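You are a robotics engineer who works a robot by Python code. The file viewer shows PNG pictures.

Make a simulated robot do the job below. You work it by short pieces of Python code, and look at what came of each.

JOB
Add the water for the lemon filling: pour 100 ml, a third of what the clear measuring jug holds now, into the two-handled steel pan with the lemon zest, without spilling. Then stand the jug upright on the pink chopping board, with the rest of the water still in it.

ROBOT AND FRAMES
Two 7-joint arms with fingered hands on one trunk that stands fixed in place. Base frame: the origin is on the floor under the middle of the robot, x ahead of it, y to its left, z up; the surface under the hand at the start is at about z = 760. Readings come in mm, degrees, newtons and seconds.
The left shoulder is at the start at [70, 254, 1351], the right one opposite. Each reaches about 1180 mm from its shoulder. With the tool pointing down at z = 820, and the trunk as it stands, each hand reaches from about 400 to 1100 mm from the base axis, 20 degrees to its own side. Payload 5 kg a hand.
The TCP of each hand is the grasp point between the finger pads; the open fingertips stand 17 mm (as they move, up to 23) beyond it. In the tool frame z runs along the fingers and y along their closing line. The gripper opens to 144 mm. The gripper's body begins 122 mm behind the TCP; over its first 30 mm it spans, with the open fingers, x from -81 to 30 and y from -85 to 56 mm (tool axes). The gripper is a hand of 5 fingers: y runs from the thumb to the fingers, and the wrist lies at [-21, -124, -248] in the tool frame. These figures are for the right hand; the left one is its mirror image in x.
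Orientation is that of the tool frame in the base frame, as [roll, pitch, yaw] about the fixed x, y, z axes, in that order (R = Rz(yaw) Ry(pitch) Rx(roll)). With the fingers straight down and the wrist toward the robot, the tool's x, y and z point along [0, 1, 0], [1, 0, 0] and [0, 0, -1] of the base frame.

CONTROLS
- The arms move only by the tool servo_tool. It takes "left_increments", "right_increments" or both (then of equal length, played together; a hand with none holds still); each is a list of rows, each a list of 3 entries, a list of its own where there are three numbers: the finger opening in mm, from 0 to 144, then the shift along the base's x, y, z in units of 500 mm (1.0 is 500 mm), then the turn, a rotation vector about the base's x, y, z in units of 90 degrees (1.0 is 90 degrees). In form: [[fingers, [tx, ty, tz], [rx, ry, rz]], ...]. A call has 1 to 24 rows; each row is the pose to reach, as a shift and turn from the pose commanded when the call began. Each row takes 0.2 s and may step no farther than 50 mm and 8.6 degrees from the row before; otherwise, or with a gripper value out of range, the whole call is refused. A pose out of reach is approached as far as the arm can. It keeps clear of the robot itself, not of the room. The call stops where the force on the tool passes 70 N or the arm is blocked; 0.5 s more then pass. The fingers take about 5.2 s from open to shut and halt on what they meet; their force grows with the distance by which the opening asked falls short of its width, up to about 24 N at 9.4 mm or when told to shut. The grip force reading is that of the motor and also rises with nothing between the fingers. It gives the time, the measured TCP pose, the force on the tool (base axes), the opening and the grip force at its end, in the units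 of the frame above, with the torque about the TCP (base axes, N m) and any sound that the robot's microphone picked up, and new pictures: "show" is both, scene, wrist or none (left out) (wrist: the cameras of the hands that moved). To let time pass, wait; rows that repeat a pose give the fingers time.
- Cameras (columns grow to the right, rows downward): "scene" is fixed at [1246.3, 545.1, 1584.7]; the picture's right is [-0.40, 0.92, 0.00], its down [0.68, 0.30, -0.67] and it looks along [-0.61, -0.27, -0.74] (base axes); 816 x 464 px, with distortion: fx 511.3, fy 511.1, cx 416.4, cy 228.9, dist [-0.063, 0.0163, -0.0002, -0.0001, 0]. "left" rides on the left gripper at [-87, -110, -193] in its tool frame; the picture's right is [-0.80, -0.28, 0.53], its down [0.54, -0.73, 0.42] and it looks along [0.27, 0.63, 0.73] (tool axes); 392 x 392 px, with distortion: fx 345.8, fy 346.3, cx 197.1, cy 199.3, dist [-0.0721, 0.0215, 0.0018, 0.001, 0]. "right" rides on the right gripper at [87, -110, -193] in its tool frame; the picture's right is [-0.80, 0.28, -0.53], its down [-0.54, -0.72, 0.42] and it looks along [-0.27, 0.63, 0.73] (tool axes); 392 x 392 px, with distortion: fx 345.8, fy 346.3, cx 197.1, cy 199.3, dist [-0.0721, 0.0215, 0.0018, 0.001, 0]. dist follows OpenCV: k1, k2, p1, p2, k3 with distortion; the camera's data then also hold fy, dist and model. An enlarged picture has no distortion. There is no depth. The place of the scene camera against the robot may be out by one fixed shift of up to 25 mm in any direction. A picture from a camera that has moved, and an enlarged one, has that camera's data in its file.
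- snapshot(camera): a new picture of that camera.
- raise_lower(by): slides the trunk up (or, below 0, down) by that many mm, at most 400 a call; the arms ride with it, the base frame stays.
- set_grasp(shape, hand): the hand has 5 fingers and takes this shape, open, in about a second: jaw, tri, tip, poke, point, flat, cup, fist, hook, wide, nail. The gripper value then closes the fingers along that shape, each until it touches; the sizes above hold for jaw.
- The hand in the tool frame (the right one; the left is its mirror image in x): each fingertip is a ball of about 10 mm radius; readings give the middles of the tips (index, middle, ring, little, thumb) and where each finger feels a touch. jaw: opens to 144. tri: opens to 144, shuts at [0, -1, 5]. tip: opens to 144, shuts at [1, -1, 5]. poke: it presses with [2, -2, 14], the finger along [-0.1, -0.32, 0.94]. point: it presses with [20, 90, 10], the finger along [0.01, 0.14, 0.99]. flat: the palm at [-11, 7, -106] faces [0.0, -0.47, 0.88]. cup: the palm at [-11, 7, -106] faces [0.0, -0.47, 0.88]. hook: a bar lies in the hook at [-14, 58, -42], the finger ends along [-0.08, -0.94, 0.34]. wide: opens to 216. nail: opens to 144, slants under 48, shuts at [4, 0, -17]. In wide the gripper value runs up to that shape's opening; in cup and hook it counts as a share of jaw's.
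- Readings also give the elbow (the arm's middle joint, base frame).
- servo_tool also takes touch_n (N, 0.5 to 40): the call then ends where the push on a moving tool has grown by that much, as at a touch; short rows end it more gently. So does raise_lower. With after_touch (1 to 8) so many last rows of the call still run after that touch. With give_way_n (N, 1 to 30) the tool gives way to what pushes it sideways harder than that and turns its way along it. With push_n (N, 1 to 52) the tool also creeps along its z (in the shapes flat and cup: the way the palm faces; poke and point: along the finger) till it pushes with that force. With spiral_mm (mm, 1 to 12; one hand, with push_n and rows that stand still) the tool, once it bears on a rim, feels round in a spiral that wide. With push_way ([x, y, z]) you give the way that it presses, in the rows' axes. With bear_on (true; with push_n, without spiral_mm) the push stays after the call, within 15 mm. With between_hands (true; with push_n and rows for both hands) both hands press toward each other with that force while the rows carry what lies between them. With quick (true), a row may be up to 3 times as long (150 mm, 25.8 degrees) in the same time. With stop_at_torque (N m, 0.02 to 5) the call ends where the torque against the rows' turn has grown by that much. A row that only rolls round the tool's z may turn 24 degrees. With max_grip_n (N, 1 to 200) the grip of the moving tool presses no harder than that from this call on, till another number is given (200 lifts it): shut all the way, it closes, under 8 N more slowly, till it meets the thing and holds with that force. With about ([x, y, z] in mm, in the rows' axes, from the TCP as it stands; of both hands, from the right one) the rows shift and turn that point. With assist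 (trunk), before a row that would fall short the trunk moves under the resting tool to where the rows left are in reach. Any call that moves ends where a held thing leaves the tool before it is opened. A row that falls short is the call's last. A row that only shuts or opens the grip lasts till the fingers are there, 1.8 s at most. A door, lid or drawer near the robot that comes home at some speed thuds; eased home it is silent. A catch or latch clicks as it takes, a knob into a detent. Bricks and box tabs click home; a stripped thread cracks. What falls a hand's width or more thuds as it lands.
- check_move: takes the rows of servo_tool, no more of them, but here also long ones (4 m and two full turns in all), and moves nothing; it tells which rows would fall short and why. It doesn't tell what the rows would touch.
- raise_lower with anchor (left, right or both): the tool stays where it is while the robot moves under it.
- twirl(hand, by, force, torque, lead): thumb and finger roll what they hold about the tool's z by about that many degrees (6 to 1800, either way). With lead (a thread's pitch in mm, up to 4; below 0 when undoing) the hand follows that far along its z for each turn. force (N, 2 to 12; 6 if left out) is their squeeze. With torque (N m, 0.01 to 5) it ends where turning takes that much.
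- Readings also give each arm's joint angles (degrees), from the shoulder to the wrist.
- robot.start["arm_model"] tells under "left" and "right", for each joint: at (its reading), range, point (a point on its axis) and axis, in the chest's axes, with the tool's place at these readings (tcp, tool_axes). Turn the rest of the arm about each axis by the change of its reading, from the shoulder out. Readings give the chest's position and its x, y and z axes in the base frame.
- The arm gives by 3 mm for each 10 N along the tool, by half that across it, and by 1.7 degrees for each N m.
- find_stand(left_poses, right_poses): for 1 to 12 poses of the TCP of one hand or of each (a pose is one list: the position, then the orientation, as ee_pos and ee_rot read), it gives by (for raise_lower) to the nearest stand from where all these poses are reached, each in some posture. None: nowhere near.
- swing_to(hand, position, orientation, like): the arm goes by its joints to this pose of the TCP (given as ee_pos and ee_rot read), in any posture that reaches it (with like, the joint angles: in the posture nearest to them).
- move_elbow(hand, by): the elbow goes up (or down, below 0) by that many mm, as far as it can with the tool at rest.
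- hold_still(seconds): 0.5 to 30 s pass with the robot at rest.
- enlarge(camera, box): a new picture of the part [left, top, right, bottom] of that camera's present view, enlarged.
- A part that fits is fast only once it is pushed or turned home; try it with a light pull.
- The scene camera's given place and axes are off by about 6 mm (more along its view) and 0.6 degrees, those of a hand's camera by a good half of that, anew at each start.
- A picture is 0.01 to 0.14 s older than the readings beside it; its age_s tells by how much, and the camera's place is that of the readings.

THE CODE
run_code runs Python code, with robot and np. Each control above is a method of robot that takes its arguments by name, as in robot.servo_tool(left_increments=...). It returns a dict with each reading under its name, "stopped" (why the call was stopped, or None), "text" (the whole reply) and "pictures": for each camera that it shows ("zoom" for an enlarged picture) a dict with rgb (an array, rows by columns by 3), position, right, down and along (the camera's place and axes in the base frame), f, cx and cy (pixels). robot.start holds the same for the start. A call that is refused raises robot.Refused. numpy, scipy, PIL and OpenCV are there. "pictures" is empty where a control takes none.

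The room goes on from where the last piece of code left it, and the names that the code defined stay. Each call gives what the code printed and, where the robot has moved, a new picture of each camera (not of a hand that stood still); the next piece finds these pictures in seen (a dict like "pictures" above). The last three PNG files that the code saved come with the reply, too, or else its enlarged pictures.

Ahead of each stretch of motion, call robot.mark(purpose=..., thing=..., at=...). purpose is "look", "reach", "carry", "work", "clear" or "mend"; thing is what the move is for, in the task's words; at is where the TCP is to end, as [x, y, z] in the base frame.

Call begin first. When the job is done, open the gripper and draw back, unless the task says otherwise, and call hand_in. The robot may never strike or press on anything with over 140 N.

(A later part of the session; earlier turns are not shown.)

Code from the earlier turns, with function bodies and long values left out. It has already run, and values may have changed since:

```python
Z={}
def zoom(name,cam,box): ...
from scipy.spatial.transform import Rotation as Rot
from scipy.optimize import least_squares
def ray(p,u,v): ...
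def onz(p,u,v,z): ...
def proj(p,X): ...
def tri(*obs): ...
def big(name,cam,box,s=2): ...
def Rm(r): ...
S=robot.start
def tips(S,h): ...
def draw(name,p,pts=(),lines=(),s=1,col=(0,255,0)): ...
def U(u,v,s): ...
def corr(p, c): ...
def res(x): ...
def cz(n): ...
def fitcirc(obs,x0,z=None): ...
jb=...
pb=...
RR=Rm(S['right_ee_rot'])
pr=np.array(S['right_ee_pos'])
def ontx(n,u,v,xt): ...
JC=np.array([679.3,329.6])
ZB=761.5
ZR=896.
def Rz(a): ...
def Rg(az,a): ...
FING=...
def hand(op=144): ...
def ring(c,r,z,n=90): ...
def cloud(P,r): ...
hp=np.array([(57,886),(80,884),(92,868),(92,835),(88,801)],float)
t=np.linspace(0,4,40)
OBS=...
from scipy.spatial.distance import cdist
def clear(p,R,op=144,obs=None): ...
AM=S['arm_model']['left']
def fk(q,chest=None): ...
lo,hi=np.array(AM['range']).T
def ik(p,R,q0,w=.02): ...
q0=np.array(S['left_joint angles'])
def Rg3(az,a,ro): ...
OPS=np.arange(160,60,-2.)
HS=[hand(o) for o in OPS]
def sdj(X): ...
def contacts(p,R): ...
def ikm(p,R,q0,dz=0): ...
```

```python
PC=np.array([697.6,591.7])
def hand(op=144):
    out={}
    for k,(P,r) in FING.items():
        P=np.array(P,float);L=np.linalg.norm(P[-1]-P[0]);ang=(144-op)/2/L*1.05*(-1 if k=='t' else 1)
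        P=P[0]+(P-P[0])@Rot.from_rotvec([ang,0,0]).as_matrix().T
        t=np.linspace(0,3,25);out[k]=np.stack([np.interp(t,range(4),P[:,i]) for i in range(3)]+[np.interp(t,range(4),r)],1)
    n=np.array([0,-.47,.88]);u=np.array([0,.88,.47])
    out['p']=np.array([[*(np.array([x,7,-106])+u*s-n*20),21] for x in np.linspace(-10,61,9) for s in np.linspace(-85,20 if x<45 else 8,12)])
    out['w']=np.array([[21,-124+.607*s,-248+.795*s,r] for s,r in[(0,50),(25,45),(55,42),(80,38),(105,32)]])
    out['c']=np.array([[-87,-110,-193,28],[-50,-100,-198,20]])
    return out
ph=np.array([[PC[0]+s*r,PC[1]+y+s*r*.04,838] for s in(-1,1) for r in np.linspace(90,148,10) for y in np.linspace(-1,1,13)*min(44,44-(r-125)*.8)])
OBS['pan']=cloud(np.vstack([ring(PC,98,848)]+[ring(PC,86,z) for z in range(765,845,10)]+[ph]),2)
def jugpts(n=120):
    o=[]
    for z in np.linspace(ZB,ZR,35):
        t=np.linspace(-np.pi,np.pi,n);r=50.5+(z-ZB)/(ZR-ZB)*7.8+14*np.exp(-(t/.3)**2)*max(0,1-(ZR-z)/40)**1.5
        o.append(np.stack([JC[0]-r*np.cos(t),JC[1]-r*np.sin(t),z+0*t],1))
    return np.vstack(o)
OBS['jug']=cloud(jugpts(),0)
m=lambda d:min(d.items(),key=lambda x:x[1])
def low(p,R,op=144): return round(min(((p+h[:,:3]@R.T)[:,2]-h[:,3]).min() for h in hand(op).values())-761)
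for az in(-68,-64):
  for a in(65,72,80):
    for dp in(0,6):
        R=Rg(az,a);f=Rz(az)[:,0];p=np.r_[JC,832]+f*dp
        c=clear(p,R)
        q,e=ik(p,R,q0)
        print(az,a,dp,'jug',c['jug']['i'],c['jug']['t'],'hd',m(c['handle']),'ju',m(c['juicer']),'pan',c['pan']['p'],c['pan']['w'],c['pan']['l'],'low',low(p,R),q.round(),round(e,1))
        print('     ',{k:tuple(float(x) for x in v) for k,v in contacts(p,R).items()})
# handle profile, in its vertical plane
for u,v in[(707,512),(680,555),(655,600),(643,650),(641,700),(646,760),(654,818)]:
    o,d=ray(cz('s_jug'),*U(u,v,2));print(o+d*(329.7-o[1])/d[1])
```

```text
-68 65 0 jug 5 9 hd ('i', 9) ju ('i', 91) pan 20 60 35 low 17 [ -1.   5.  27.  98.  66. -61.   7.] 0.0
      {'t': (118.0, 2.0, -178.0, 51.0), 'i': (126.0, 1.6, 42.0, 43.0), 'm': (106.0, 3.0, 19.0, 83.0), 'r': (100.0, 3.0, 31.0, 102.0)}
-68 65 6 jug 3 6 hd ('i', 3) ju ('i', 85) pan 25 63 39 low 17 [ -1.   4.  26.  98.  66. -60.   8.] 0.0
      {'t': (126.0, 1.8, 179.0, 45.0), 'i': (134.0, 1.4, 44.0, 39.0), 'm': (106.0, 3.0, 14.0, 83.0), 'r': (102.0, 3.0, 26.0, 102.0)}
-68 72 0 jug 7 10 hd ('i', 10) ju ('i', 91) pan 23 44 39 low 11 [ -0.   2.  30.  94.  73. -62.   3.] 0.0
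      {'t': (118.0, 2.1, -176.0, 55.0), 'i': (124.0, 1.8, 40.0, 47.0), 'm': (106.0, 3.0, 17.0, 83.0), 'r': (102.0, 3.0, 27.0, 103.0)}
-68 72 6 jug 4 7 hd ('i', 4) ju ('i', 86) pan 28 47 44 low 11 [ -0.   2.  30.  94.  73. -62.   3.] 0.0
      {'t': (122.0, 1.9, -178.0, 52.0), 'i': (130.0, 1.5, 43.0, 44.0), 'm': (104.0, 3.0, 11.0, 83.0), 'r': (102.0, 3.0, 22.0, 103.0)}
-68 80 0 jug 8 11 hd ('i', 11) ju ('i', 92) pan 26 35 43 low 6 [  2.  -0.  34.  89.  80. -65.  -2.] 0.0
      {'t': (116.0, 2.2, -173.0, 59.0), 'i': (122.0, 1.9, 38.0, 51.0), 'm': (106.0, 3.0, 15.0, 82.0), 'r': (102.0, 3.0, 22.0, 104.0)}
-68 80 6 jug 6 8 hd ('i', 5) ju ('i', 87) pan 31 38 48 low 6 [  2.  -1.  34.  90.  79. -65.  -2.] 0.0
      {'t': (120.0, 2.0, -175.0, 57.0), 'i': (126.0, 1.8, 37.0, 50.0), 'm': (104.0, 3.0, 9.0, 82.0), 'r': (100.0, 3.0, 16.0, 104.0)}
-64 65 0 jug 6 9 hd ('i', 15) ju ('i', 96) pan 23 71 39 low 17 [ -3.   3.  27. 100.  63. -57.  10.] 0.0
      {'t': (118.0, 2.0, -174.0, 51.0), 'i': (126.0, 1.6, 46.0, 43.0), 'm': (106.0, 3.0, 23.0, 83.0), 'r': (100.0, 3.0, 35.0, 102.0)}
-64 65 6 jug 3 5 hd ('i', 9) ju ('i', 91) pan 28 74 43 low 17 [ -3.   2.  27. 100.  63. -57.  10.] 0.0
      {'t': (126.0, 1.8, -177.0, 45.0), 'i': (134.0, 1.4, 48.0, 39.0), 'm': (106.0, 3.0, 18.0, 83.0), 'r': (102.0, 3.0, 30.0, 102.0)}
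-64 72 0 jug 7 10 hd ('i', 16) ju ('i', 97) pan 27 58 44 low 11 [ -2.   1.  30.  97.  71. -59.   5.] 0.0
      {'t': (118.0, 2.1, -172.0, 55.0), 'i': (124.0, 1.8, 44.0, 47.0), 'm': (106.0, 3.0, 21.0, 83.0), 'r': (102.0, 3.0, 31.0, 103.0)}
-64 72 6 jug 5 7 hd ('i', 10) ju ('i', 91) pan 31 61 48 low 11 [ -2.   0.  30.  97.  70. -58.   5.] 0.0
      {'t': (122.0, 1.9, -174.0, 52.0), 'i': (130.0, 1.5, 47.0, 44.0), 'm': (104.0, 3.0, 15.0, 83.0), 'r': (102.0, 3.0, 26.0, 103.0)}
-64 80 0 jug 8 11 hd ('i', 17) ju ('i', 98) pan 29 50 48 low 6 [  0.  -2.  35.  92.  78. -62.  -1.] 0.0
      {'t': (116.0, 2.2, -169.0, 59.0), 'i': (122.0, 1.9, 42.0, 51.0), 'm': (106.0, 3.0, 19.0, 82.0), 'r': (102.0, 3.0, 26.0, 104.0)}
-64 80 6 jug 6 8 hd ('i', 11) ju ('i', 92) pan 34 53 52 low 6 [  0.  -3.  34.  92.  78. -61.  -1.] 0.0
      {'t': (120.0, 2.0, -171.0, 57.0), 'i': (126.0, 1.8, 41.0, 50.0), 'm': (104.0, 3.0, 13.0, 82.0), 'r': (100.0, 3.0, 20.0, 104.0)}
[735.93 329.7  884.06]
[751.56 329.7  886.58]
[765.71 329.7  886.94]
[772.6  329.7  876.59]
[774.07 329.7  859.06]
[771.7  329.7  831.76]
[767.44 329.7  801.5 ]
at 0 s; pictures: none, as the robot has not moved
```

```python
RG=Rg(-66,72);pG=np.r_[JC,830]+Rz(-66)[:,0]*3
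# jug frame: origin rim centre, x to spout, z up
RJ0=Rz(180.5);pJ0=np.r_[JC,ZR]
RTJ=RG.T@RJ0;pTJ=RG.T@(pJ0-pG)
# volume model
HI=131.5;RB=49.5;RT=56.3
g=np.mgrid[-72:72:1.,-58:58:1.,-HI+.25:0:.5].reshape(3,-1).T+[.5,.5,0]
th=np.arctan2(g[:,1],g[:,0]);rr=np.hypot(g[:,0],g[:,1]);rw=RT+(RT-RB)*g[:,2]/HI
GI=g[rr<rw];GS=g[rr<rw+14*np.exp(-(th/.3)**2)*np.maximum(0,1+g[:,2]/35)**2]
print('cap',len(GI)*.5/1000)
tt=np.linspace(-1,1,201);rs=RT+14*np.exp(-(tt/.3)**2);LIP=np.stack([rs*np.cos(tt),rs*np.sin(tt),0*tt],1)
def vols(up):
    h1=-RT*np.hypot(up[0],up[1]);h2=(LIP@up).min()
    return ((GI@up<h1).sum()*.5/1000,(GI@up<h2).sum()*.5/1000,(GS@up<h2).sum()*.5/1000)
for t in range(54,78,2):
    s,c=np.sin(np.radians(t)),np.cos(np.radians(t))
    print(t,np.round(vols(np.array([-s,0,c]))),np.round(vols(np.array([-s*np.cos(.25),s*np.sin(.25),c]))))
def pourpose(daz,tilt,off,sp):
    # daz: azimuth of pour; off: spout lies off deg clockwise of it
    RJ=Rz(daz)@Rot.from_euler('y',tilt,degrees=True).as_matrix()@Rz(-off)
    pJ=np.array(sp)-RJ@[71,0,0];R=RJ@RTJ.T;return pJ-R@pTJ,R,pJ,RJ
JP=(jugpts(40)-pJ0)@RJ0
for daz in(-165,-150,-135,-120,-60):
  for off in(8,15,22):
    sp=np.r_[PC-Rz(daz)[:2,0]*15,900]
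    p,R,pJ,RJ=pourpose(daz,72,off,sp)
    c=clear(p,R,112,{'pan':OBS['pan']})['pan'];q,e=ik(p,R,np.array([10,30,35,70,78,-62,40.]))
    p2,R2,pJ2,RJ2=pourpose(daz,58,off,sp)
    print(daz,off,p.round(),'t,p,w,c',c['t'],c['p'],c['w'],c['c'],'jug',round(cdist(pJ2+JP@RJ2.T,OBS['pan'][:,:3]).min()),'wrist',(p+R@[21,-124,-248]).round(),q.round(),round(e))
```

```text
cap 1157.742
54 [464. 317. 317.] [464. 334. 335.]
56 [422. 276. 276.] [422. 293. 293.]
58 [382. 238. 238.] [382. 254. 254.]
60 [342. 202. 202.] [342. 218. 218.]
62 [304. 168. 168.] [304. 183. 183.]
64 [268. 138. 138.] [268. 152. 152.]
66 [234. 110. 110.] [234. 123. 123.]
68 [201.  84.  84.] [201.  96.  96.]
70 [170.  62.  62.] [170.  72.  72.]
72 [141.  42.  42.] [141.  51.  51.]
74 [114.  26.  26.] [114.  33.  33.]
76 [89. 13. 13.] [89. 19. 19.]
-165 8 [797. 605. 947.] t,p,w,c 11 10 4 8 jug 8 wrist [638. 770. 790.] [  42.   30.   56.    9.  106. -100.  -91.] 37
-165 15 [799. 597. 945.] t,p,w,c 22 23 14 15 jug 7 wrist [642. 784. 812.] [  43.   31.   53.    9.  102. -100.  -93.] 35
-165 22 [800. 589. 942.] t,p,w,c 20 36 24 25 jug 4 wrist [647. 795. 836.] [  45.   32.   49.    9.   98. -101.  -95.] 32
-150 8 [790. 631. 947.] t,p,w,c 11 10 4 -11 jug 11 wrist [594. 749. 790.] [  41.   29.   63.    9.  107.  -96. -100.] 9
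-150 15 [794. 623. 945.] t,p,w,c 22 23 14 5 jug 8 wrist [594. 763. 812.] [  41.   30.   59.    9.  103.  -96. -101.] 5
-150 22 [797. 615. 942.] t,p,w,c 20 36 24 21 jug 5 wrist [596. 775. 836.] [  42.   31.   55.   11.  101.  -95. -101.] 0
-135 8 [777. 653. 947.] t,p,w,c 11 10 4 -17 jug 18 wrist [557. 717. 790.] [ 34.  16.  70.  37. 110. -86. -97.] 0
-135 15 [783. 647. 945.] t,p,w,c 22 23 14 -4 jug 17 wrist [554. 730. 812.] [ 32.  16.  66.  41. 108. -84. -95.] 0
-135 22 [788. 640. 942.] t,p,w,c 20 36 24 10 jug 15 wrist [552. 743. 836.] [ 31.  16.  61.  45. 105. -82. -93.] 0
-120 8 [759. 672. 947.] t,p,w,c 11 10 4 -17 jug 18 wrist [530. 676. 790.] [10. 34.  0. 52. 26. 64. 42.] 0
-120 15 [766. 667. 945.] t,p,w,c 22 23 14 -4 jug 17 wrist [523. 688. 812.] [ 30.   6.  72.  56. 108. -75. -99.] 0
-120 22 [772. 662. 942.] t,p,w,c 20 36 24 10 jug 15 wrist [518. 700. 836.] [ 28.   7.  67.  59. 105. -72. -96.] 0
-60 8 [659. 684. 947.] t,p,w,c 11 -10 -32 8 jug 18 wrist [541. 488. 790.] [ 10.   0.  32.  72.  27.  63. -14.] 0
-60 15 [667. 688. 945.] t,p,w,c 22 7 -16 15 jug 17 wrist [526. 488. 812.] [  8.  -1.  33.  78.  27.  52. -17.] 0
-60 22 [674. 691. 942.] t,p,w,c 20 23 -4 25 jug 15 wrist [514. 490. 836.] [  7.  -3.  35.  83.  27.  41. -20.] 0
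at 0 s; pictures: none, as the robot has not moved
```

```python
f=Rz(-66)[:,0];yv=RG[:,1]
O2={k:OBS[k] for k in('jug','handle','pan')}
for up in(0,15,30,45,60,80,110):
    row=[]
    for back in(0,15,30,45,60,80,100):
        best=None
        for side in(-12,-6,-3,0,3):
            c=clear(pG-f*back+yv*side+[0,0,up],RG,144,O2)
            v=(min(min(c['jug'].values()),min(c['pan'].values())),min(c['jug'].values()),min(c['pan'].values()),side)
            if best is None or v>best:best=v
        row.append(best[1:])
    print(up,row)
```

```text
0 [(6, 28, 0), (12, 16, 0), (12, 10, -6), (13, 5, -12), (21, -3, -12), (34, -11, -12), (49, -18, -12)]
15 [(5, 24, 0), (11, 13, 0), (11, 7, -6), (12, 3, -12), (20, -5, -12), (33, -13, -12), (53, -20, -3)]
30 [(1, 25, -3), (9, 12, 0), (11, 6, -6), (11, 2, -12), (19, -5, -12), (32, -14, -12), (53, -19, -3)]
45 [(-2, 27, -6), (4, 17, -6), (10, 8, -6), (11, 5, -12), (18, 0, -12), (31, -7, -12), (46, -11, -12)]
60 [(0, 31, -6), (4, 21, -6), (9, 14, -6), (10, 12, -12), (17, 5, -12), (30, -7, -12), (51, -5, 3)]
80 [(12, 38, 0), (12, 32, -3), (13, 26, -3), (18, 21, -6), (22, 16, -12), (35, 8, -12), (49, 2, -12)]
110 [(19, 60, 3), (22, 55, 3), (27, 49, 3), (34, 43, 3), (41, 39, 3), (43, 36, -12), (60, 31, -6)]
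at 0 s; pictures: none, as the robot has not moved
```

```python
from scipy.interpolate import PchipInterpolator, CubicSpline
from scipy.spatial.transform import Slerp
CMD={'left':[np.array(S['left_ee_pos']),Rm(S['left_ee_rot'])],'right':[np.array(S['right_ee_pos']),Rm(S['right_ee_rot'])]}
def rows(path,op,h='left',base=None):
    p0,R0=base or CMD[h];ops=np.broadcast_to(op,len(path))
    return [[float(o),((p-p0)/500).tolist(),(np.degrees(Rot.from_matrix(R@R0.T).as_rotvec())/90).tolist()] for (p,R),o in zip(path,ops)]
LAST=S
def go(path,op,rpath=None,quiet=False,**kw):
    global LAST
    a={'left_increments':rows(path,op)}
    if rpath is not None:a['right_increments']=rows(rpath,144,'right')
    r=robot.servo_tool(**a,**kw);LAST=r
    if r['stopped'] is None:
        CMD['left']=list(path[-1])
        if rpath is not None:CMD['right']=list(rpath[-1])
    else: CMD['left']=[np.array(r['left_ee_pos']),Rm(r['left_ee_rot'])]
    if not quiet or r['stopped']:print('stopped:',r['stopped']);print('\n'.join(l for l in r['text'].split('\n') if not l.startswith('right') or rpath is not None))
    return r
def ease(n,k=.3):
    t=(np.arange(200)+.5)/200;v=np.sin(np.pi/2*np.minimum(1,np.minimum(t,1-t)/k));s=np.r_[0,np.cumsum(v)]/v.sum()
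    return np.interp(np.arange(1,n+1)/n,np.linspace(0,1,201),s)
def bez(P,s):
    P=np.array(P,float)
    while len(P)>1:P=P[:-1]*(1-s)+P[1:]*s
    return P[0]
def slerp(Ra,Rb,s): return Rot.from_rotvec(Rot.from_matrix(Rb@Ra.T).as_rotvec()*s).as_matrix()@Ra
def steps(path,h='left'):
    P=[CMD[h]]+list(path)
    return max(np.linalg.norm(a[0]-b[0]) for a,b in zip(P,P[1:])),max(np.degrees(Rot.from_matrix(a[1]@b[1].T).magnitude()) for a,b in zip(P,P[1:]))
def app(up,back,az,side=-3):
    R=Rg(az,72);return np.r_[JC,830+up]+Rz(az)[:,0]*(3-back)+R[:,1]*side,R
W1=app(95,42,-56)
p0,R0=CMD['left']
path=[(bez([p0,[560,450,1080],W1[0]+[-12,18,80],W1[0]],s),slerp(R0,W1[1],1-(1-s)**1.3)) for s in ease(18)]
print(steps(path))
for p,R in path[8:]+[app(60,36,-56),app(45,34,-56),app(25,30,-57),app(10,23,-60),app(3,12,-63,-1),app(0,0,-66,0)]:
    c=clear(p,R,144,O2);print(p.round(),[m(c[k]) for k in c])
print(robot.check_move(left_increments=rows(path,144))['text'])
```

```text
code15:35: RuntimeWarning: invalid value encountered in scalar power
  path=[(bez([p0,[560,450,1080],W1[0]+[-12,18,80],W1[0]],s),slerp(R0,W1[1],1-(1-s)**1.3)) for s in ease(18)]
numpy/linalg/_linalg.py:2431: RuntimeWarning: invalid value encountered in det
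  r = _umath_linalg.det(a, signature=signature)
Traceback (most recent call last):
  File "code15", line 36, in <module>
    print(steps(path))
          ~~~~~^^^^^^
  File "code15", line 30, in steps
    return max(np.linalg.norm(a[0]-b[0]) for a,b in zip(P,P[1:])),max(np.degrees(Rot.from_matrix(a[1]@b[1].T).magnitude()) for a,b in zip(P,P[1:]))
                                                                  ~~~^^^^^^^^^^^^^^^^^^^^^^^^^^^^^^^^^^^^^^^^^^^^^^^^^^^^^^^^^^^^^^^^^^^^^^^^^^^^^^
  File "code15", line 30, in <genexpr>
    return max(np.linalg.norm(a[0]-b[0]) for a,b in zip(P,P[1:])),max(np.degrees(Rot.from_matrix(a[1]@b[1].T).magnitude()) for a,b in zip(P,P[1:]))
                                                                                 ~~~~~~~~~~~~~~~^^^^^^^^^^^^^
numpy.linalg.LinAlgError: SVD did not converge
at 0 s; pictures: none, as the robot has not moved
```

```python
_e=ease
def ease(n,k=.3): return np.clip(_e(n,k),0,1)
path=[(bez([p0,[560,450,1080],W1[0]+[-12,18,80],W1[0]],s),slerp(R0,W1[1],1-(1-s)**1.3)) for s in ease(18)]
print(steps(path))
for p,R in path[8:]+[app(60,36,-56),app(45,34,-56),app(25,30,-57),app(10,23,-60),app(3,12,-63,-1),app(0,0,-66,0)]:
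    c=clear(p,R,144,O2);print(p.round(),[m(c[k]) for k in c])
print(robot.check_move(left_increments=rows(path,144))['text'])
```

```text
(np.float64(29.28705031199331), np.float64(6.646191161871188))
[ 587.  424. 1034.] [('m', 139), ('m', 188), ('r', 157)]
[ 603.  411. 1021.] [('r', 120), ('m', 166), ('l', 140)]
[ 616.  399. 1006.] [('r', 99), ('m', 145), ('l', 120)]
[628. 388. 991.] [('r', 79), ('m', 125), ('l', 101)]
[638. 379. 976.] [('r', 61), ('m', 106), ('l', 82)]
[645. 372. 960.] [('r', 45), ('m', 89), ('l', 67)]
[650. 366. 946.] [('r', 34), ('m', 77), ('l', 54)]
[653. 363. 935.] [('m', 28), ('m', 69), ('l', 45)]
[655. 361. 927.] [('m', 23), ('m', 64), ('l', 40)]
[655. 360. 925.] [('m', 22), ('m', 63), ('l', 39)]
[658. 355. 890.] [('t', 10), ('i', 49), ('r', 26)]
[659. 354. 875.] [('t', 13), ('i', 47), ('r', 22)]
[662. 351. 855.] [('i', 13), ('i', 47), ('p', 20)]
[667. 345. 840.] [('i', 11), ('i', 41), ('p', 19)]
[674. 337. 833.] [('i', 9), ('i', 26), ('p', 22)]
[681. 327. 830.] [('i', 6), ('i', 10), ('p', 28)]
every row is in reach
left fingertips at the last pose, as now bent (base frame): [[724.0, 398.0, 934.0], [722.0, 404.0, 910.0], [715.0, 415.0, 890.0], [695.0, 440.0, 877.0], [586.0, 310.0, 926.0]]
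at 0 s; pictures: scene
```

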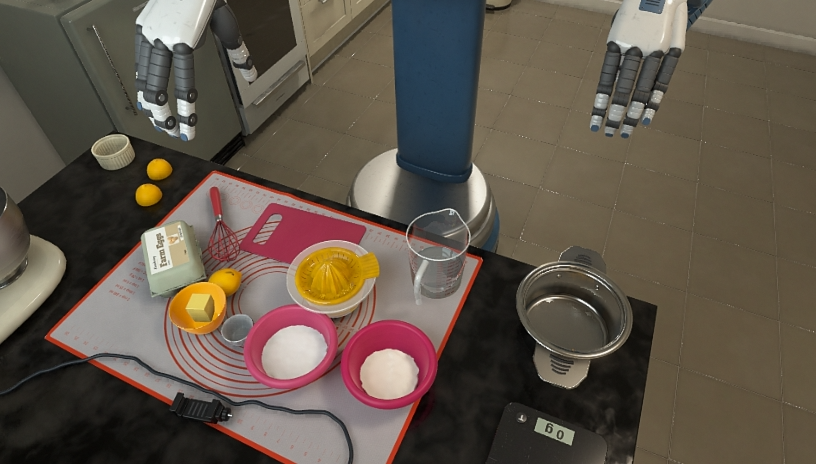

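```python
robot.mark(purpose='reach',thing='clear measuring jug',at=pG.tolist())
r=go(path,144,show='both')
Z['l1']=r['pictures']['left'];Z['s1']=r['pictures']['scene']
def juglines(pJ,RJ):
    t=np.linspace(-np.pi,np.pi,120);rs=57.3+14*np.exp(-(t/.3)**2)
    L=[np.stack([rs*np.cos(t),rs*np.sin(t),0*t],1),ring((0,0),50.5,-132),np.array([[-57,0,-11],[-86,0,-9],[-94,0,-22],[-94,0,-50],[-88,0,-95]])]
    return [pJ+l@RJ.T for l in L]
draw('a',cz('l1'),[tips(r,'left')],juglines(pJ0,RJ0),s=3)
zoom('s2','scene',[370,110,690,340]);draw('b',cz('s2'),[tips(r,'left')],juglines(pJ0,RJ0),s=2)
```

```text
stopped: None
time: 4.8
left_ee_pos: [651.8, 359.0, 929.2]
left_ee_rot: [179.3, 72.0, 123.6]
left_force: [0.3, -0.2, -1.0]
left_torque: [0.03, 0.02, 0.01]
left_finger_gap: 144.0
left_grasp_force: 0.1
left_shape: jaw
left_fingertips: [[-8.9, 81.3, 5.6], [16.4, 82.4, 6.0], [38.4, 82.0, 0.0], [61.3, 80.5, -27.1], [0.1, -82.9, 3.2]]
left_joint angles: [-13.4, 13.8, 21.5, 114.1, 65.9, -42.4, 31.4]
left_elbow: [-2.8, 377.8, 903.3]
left joints allow a turn about the tool's z of: [190.0, -140.0]
trunk travel left (down, up): [-448.0, 492.0]
chest position: [5.5, 1.7, 1350.7]
chest axes: [[1.0, 0.0, -0.0045], [0.0, 1.0, -0.0009], [0.0045, 0.0009, 1.0]]
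s2 (459, 816, 3) {'position': array([1246.3,  545.1, 1584.7]), 'right': array([-0.4 ,  0.92,  0.  ]), 'down': array([ 0.68,  0.3 , -0.67]), 'along': array([-0.61, -0.27, -0.74]), 'f': 999.4, 'cx': 180.4, 'cy': 237.0, 'age_s': 0.03}
at 5 s; pictures: scene, left, a.png, s2.png, b.png
```

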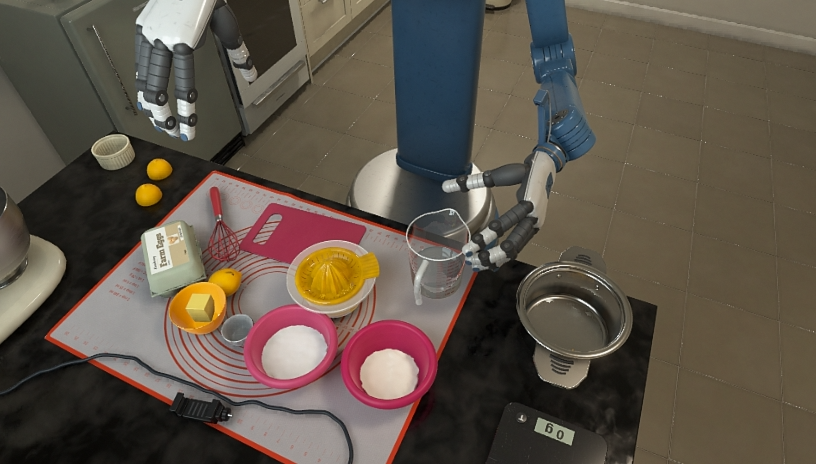

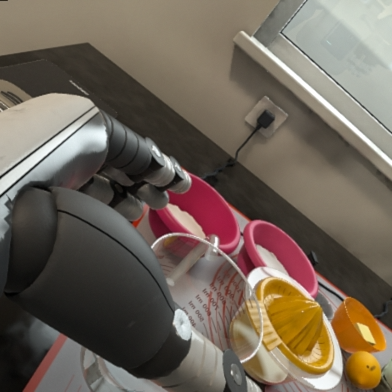

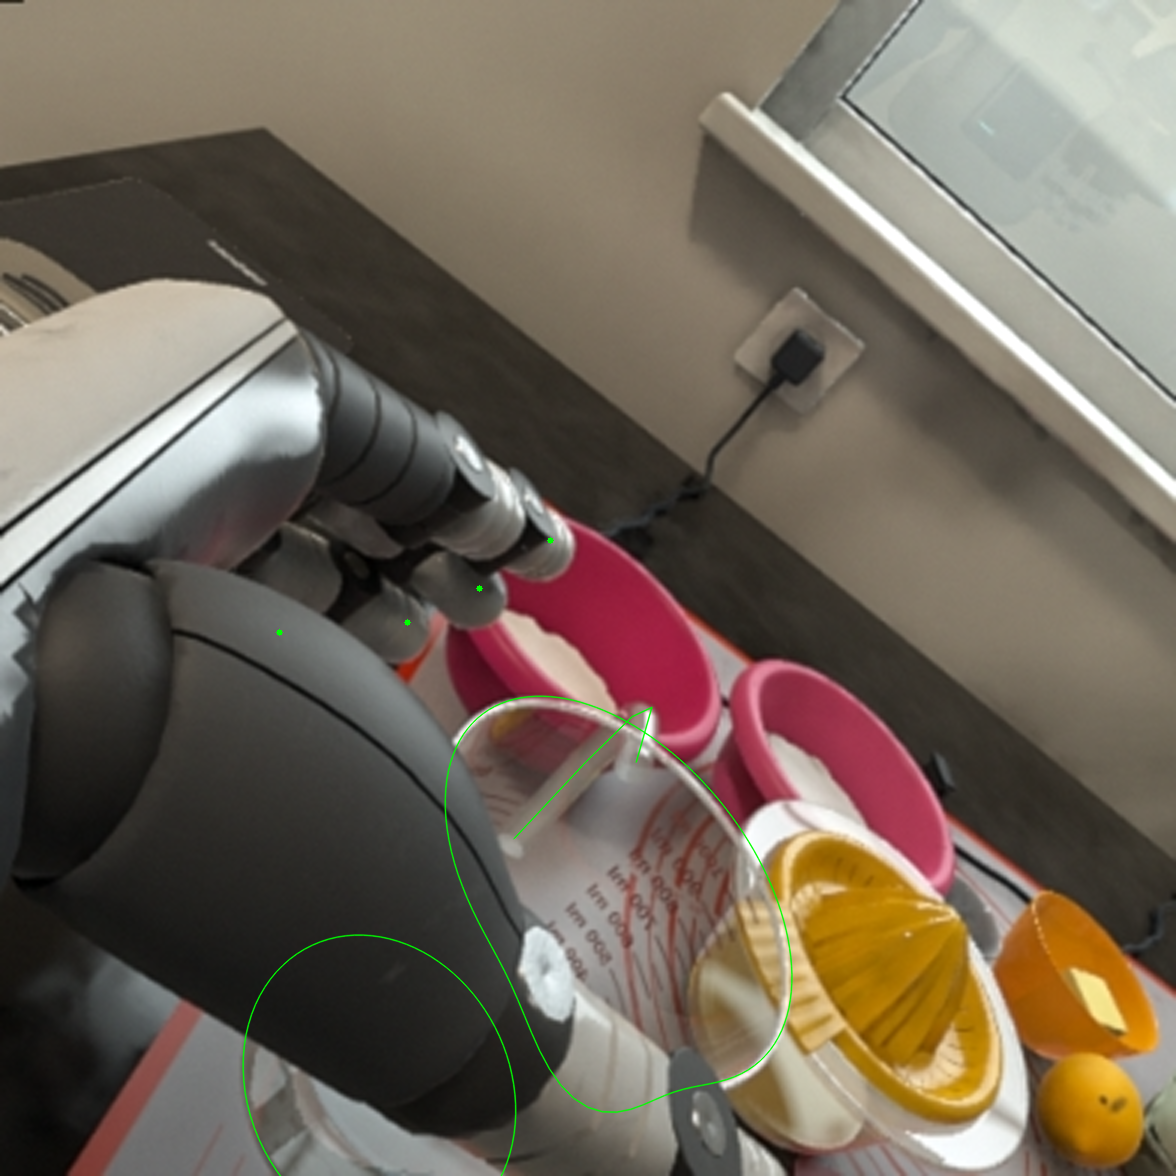

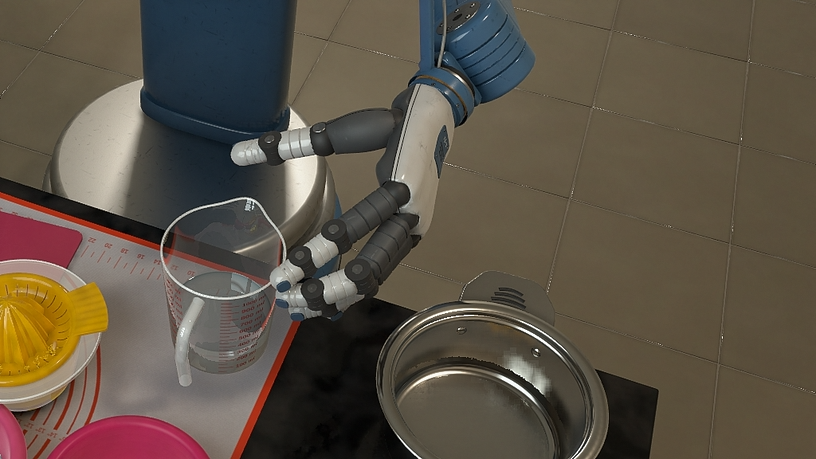

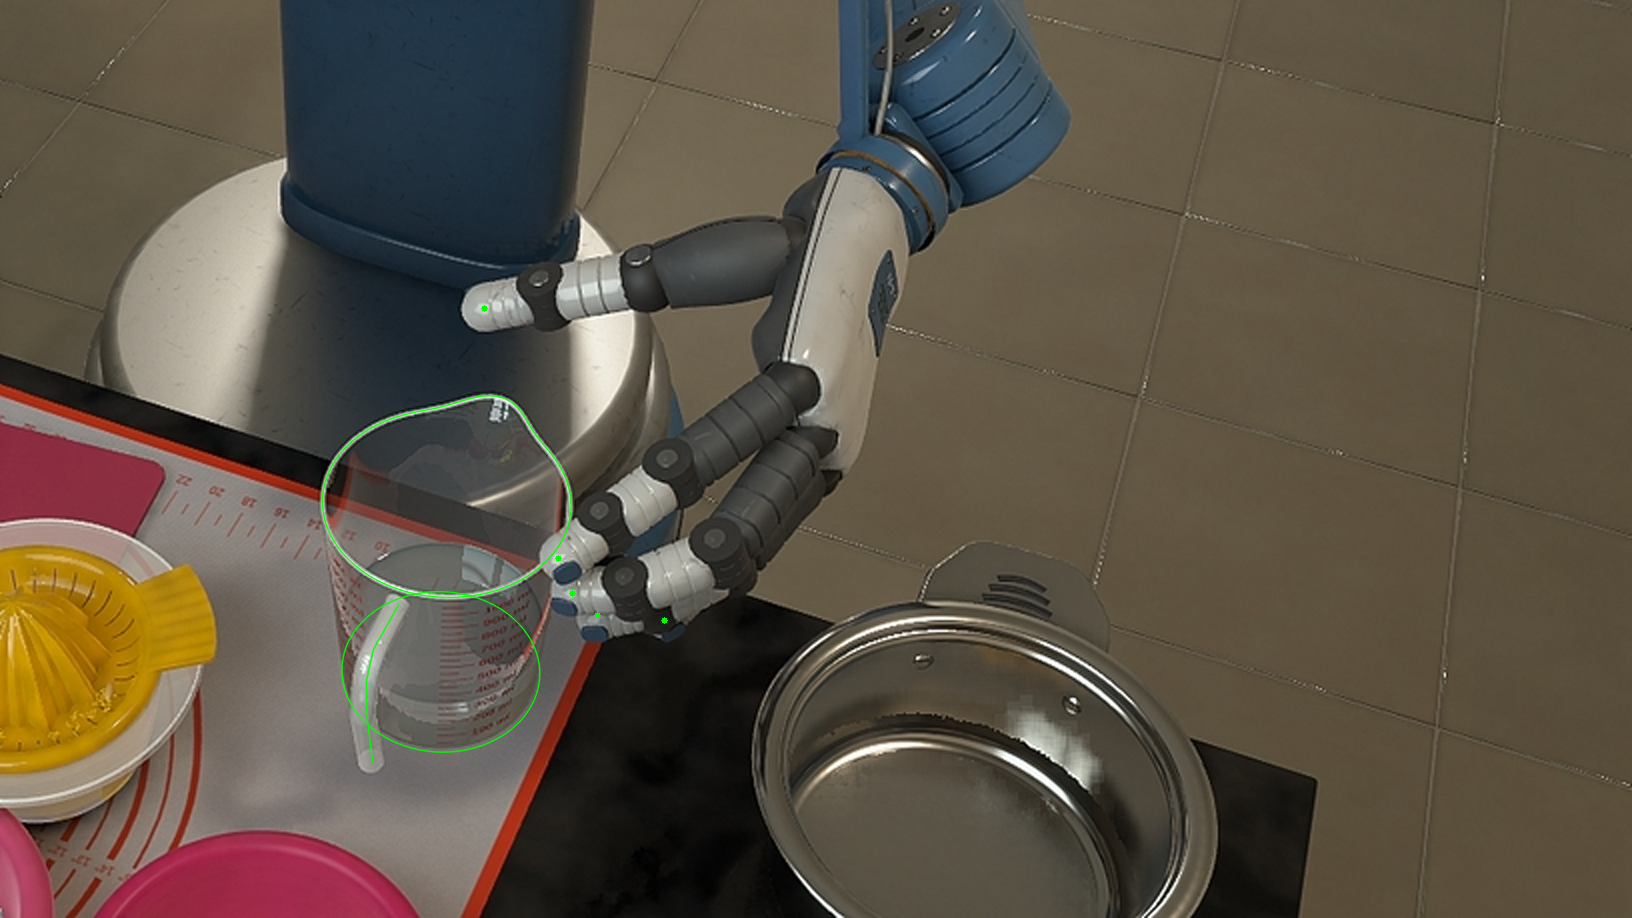

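```python
r=robot.snapshot(camera='scene');print({k:v for k,v in r.items() if k in('time','left_ee_pos','left_ee_rot','left_force')})
rr_=r if 'left_ee_pos' in r else LAST
CMD['left']=[np.array(rr_['left_ee_pos']),Rm(rr_['left_ee_rot'])]
WP=np.array([(99,44,-56.4,-5),(60,37,-56,-3),(30,31,-57,-3),(11,23,-60,-3),(3,12,-63,-1),(0,0,-66,0)],float)
d=np.r_[0,np.cumsum(np.linalg.norm(np.diff(WP*[1,1.6,2,1],axis=0),axis=1))];I=PchipInterpolator(d/d[-1],WP)
path=[app(*I(s)) for s in ease(14)]
print(steps(path))
r=go(path,144,show='both')
Z['l1']=r['pictures']['left']
draw('a',cz('l1'),[tips(r,'left')],juglines(pJ0,RJ0),s=3)
zoom('s2','scene',[370,170,600,320]);draw('b',cz('s2'),[tips(r,'left')],juglines(pJ0,RJ0),s=2)
```

```text
{}
(np.float64(12.354003668508112), np.float64(1.819958432671888))
stopped: None
time: 7.9
left_ee_pos: [681.9, 326.1, 828.1]
left_ee_rot: [-180.0, 72.3, 113.8]
left_force: [-0.3, -1.1, -0.9]
left_torque: [-0.01, -0.02, -0.03]
left_finger_gap: 144.0
left_grasp_force: 0.1
left_shape: jaw
left_fingertips: [[-8.9, 81.3, 5.6], [16.4, 82.4, 6.0], [38.4, 82.0, 0.0], [61.3, 80.5, -27.1], [0.1, -82.9, 3.2]]
left_joint angles: [-7.4, 16.2, 14.9, 95.6, 84.3, -43.3, 7.7]
left_elbow: [45.3, 393.2, 904.0]
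left joints allow a turn about the tool's z of: [160.0, -170.0]
trunk travel left (down, up): [-448.0, 492.0]
chest position: [5.8, 1.7, 1350.7]
chest axes: [[1.0, 0.0, -0.0048], [0.0, 1.0, -0.0009], [0.0048, 0.0009, 1.0]]
s2 (459, 816, 3) {'position': array([1246.3,  545.1, 1584.7]), 'right': array([-0.4 ,  0.92,  0.  ]), 'down': array([ 0.68,  0.3 , -0.67]), 'along': array([-0.61, -0.27, -0.74]), 'f': 1549.0, 'cx': 197.4, 'cy': 180.1, 'age_s': 0.027}
at 8 s; pictures: scene, left, a.png, s2.png, b.png
```

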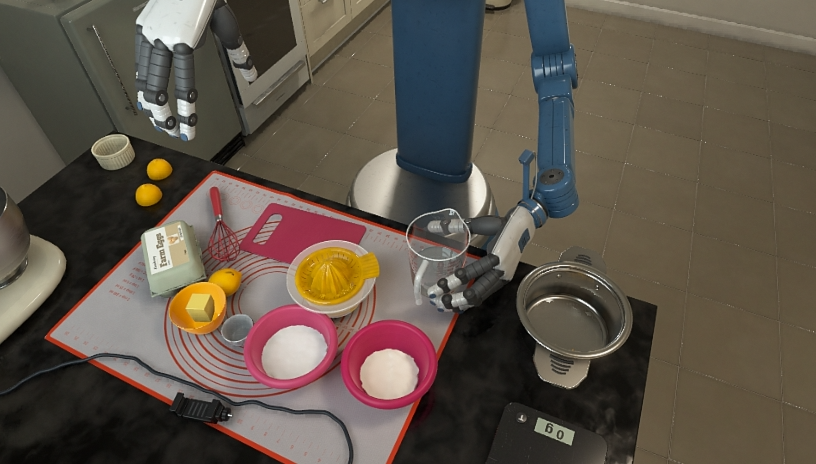

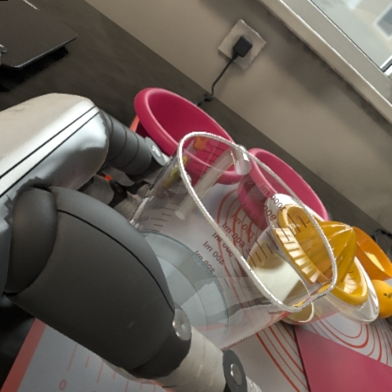

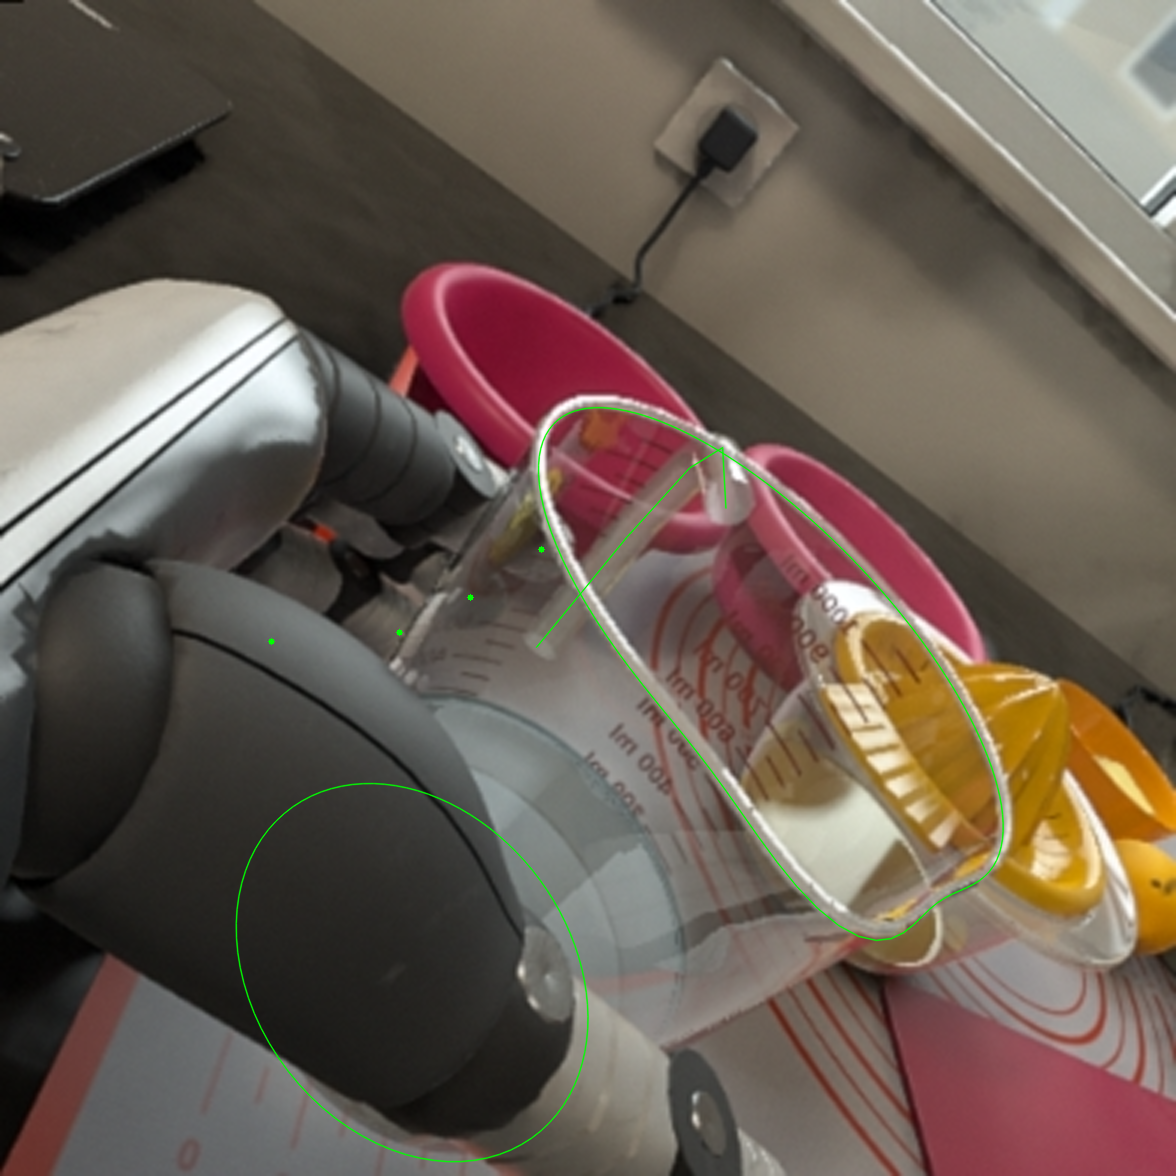

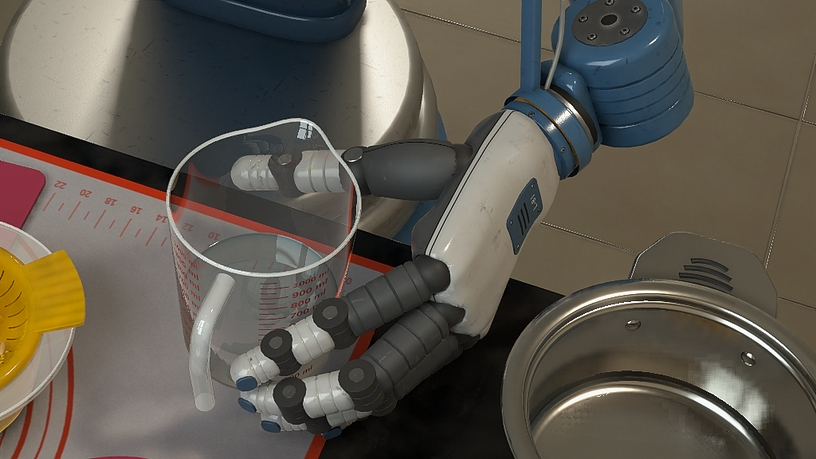

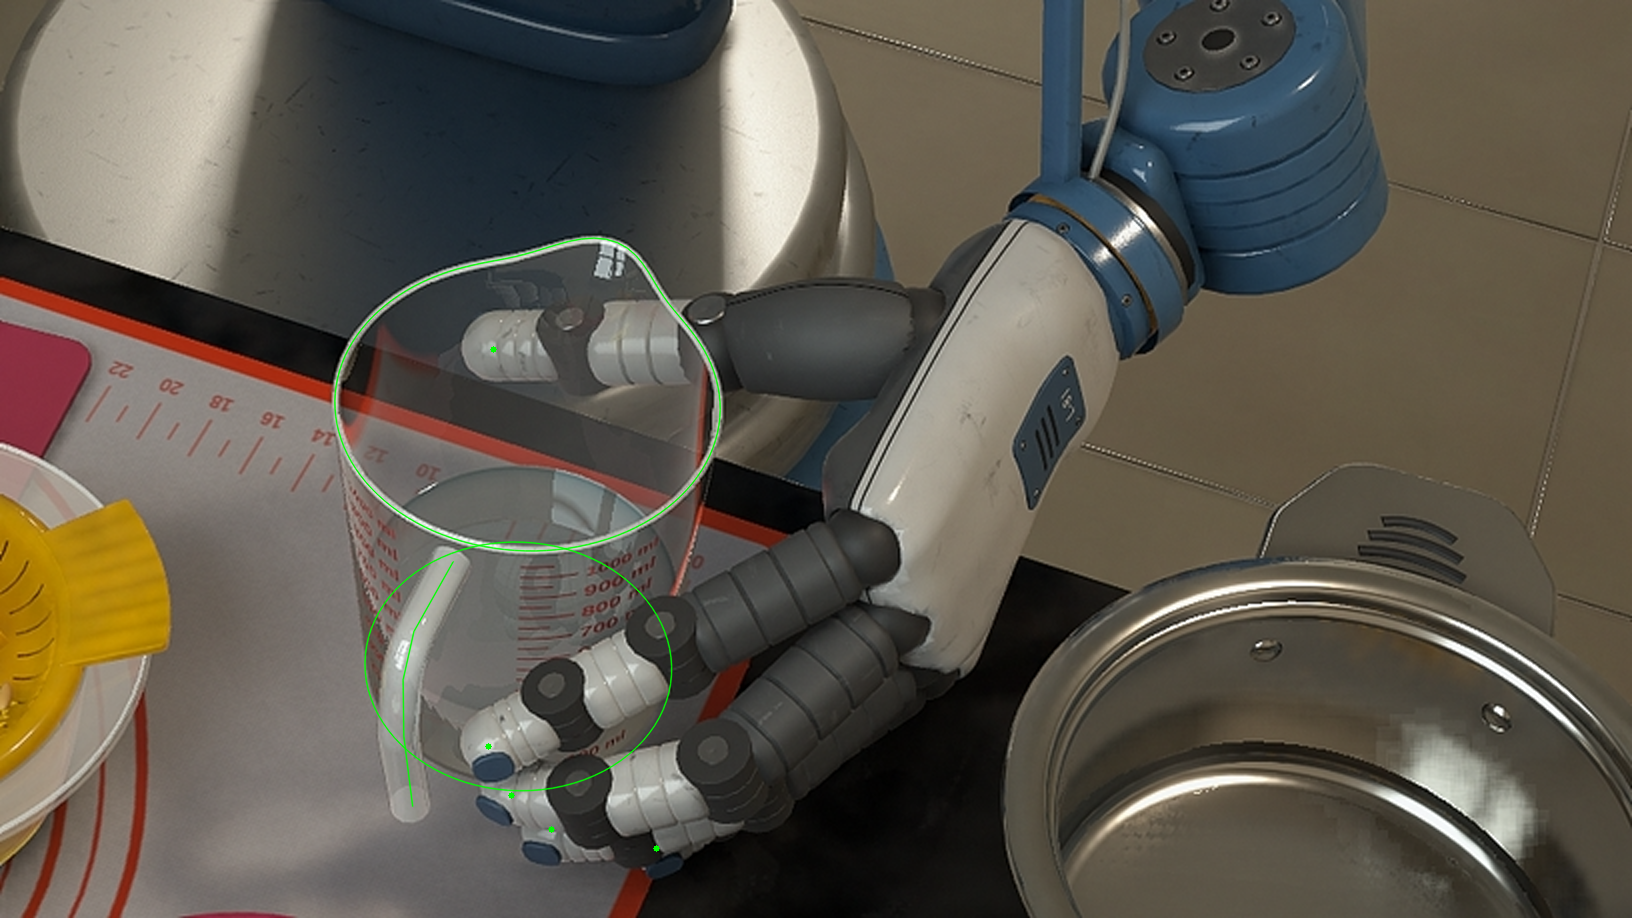

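```python
big('l_lev0','left',[120,200,260,340],3)
r=go([tuple(CMD['left'])]*2,92,show='both')
Z['l1']=r['pictures']['left']
draw('a',cz('l1'),[tips(r,'left')],juglines(pJ0,RJ0),s=3)
Z['s2']=robot.enlarge(camera='scene',box=[370,170,600,320])['pictures']['zoom'];draw('b',cz('s2'),[tips(r,'left')],juglines(pJ0,RJ0),s=2)
```

```text
l_lev0 (392, 392, 3) {'position': array([519.1, 425.3, 972. ]), 'right': array([ 0.04, -0.8 ,  0.59]), 'down': array([-0.57, -0.51, -0.65]), 'along': array([ 0.82, -0.31, -0.48]), 'f': 955.5, 'cx': 216.1, 'cy': -1.8, 'age_s': 0.047}
stopped: None
time: 9.8
left_ee_pos: [681.9, 325.9, 827.9]
left_ee_rot: [179.6, 72.1, 113.3]
left_force: [-1.5, -0.8, -0.2]
left_mean force: [-0.25, -0.43, 0.05]
left_torque: [0.0, -0.07, 0.0]
left_finger_gap: 96.7
left_grasp_force: 15.4
left_shape: jaw
left_fingertips: [[-9.2, 58.8, 5.7], [15.3, 59.5, 5.8], [38.5, 57.3, 0.2], [58.7, 53.2, -15.2], [-1.2, -59.6, 3.5]]
left_touch: [[-9.5, 53.2, 2.5], [14.7, 51.1, 2.9], [38.3, 49.2, 0.9], -, [-1.0, -52.6, -1.8]]
left_joint angles: [-7.5, 16.2, 14.9, 95.6, 84.3, -43.2, 7.6]
left_elbow: [45.3, 393.2, 904.0]
left joints allow a turn about the tool's z of: [160.0, -170.0]
trunk travel left (down, up): [-448.0, 492.0]
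chest position: [5.9, 1.7, 1350.6]
chest axes: [[1.0, 0.0, -0.0048], [0.0, 1.0, -0.0009], [0.0048, 0.0009, 1.0]]
at 10 s; pictures: scene, left, l_lev0.png, a.png, b.png
```

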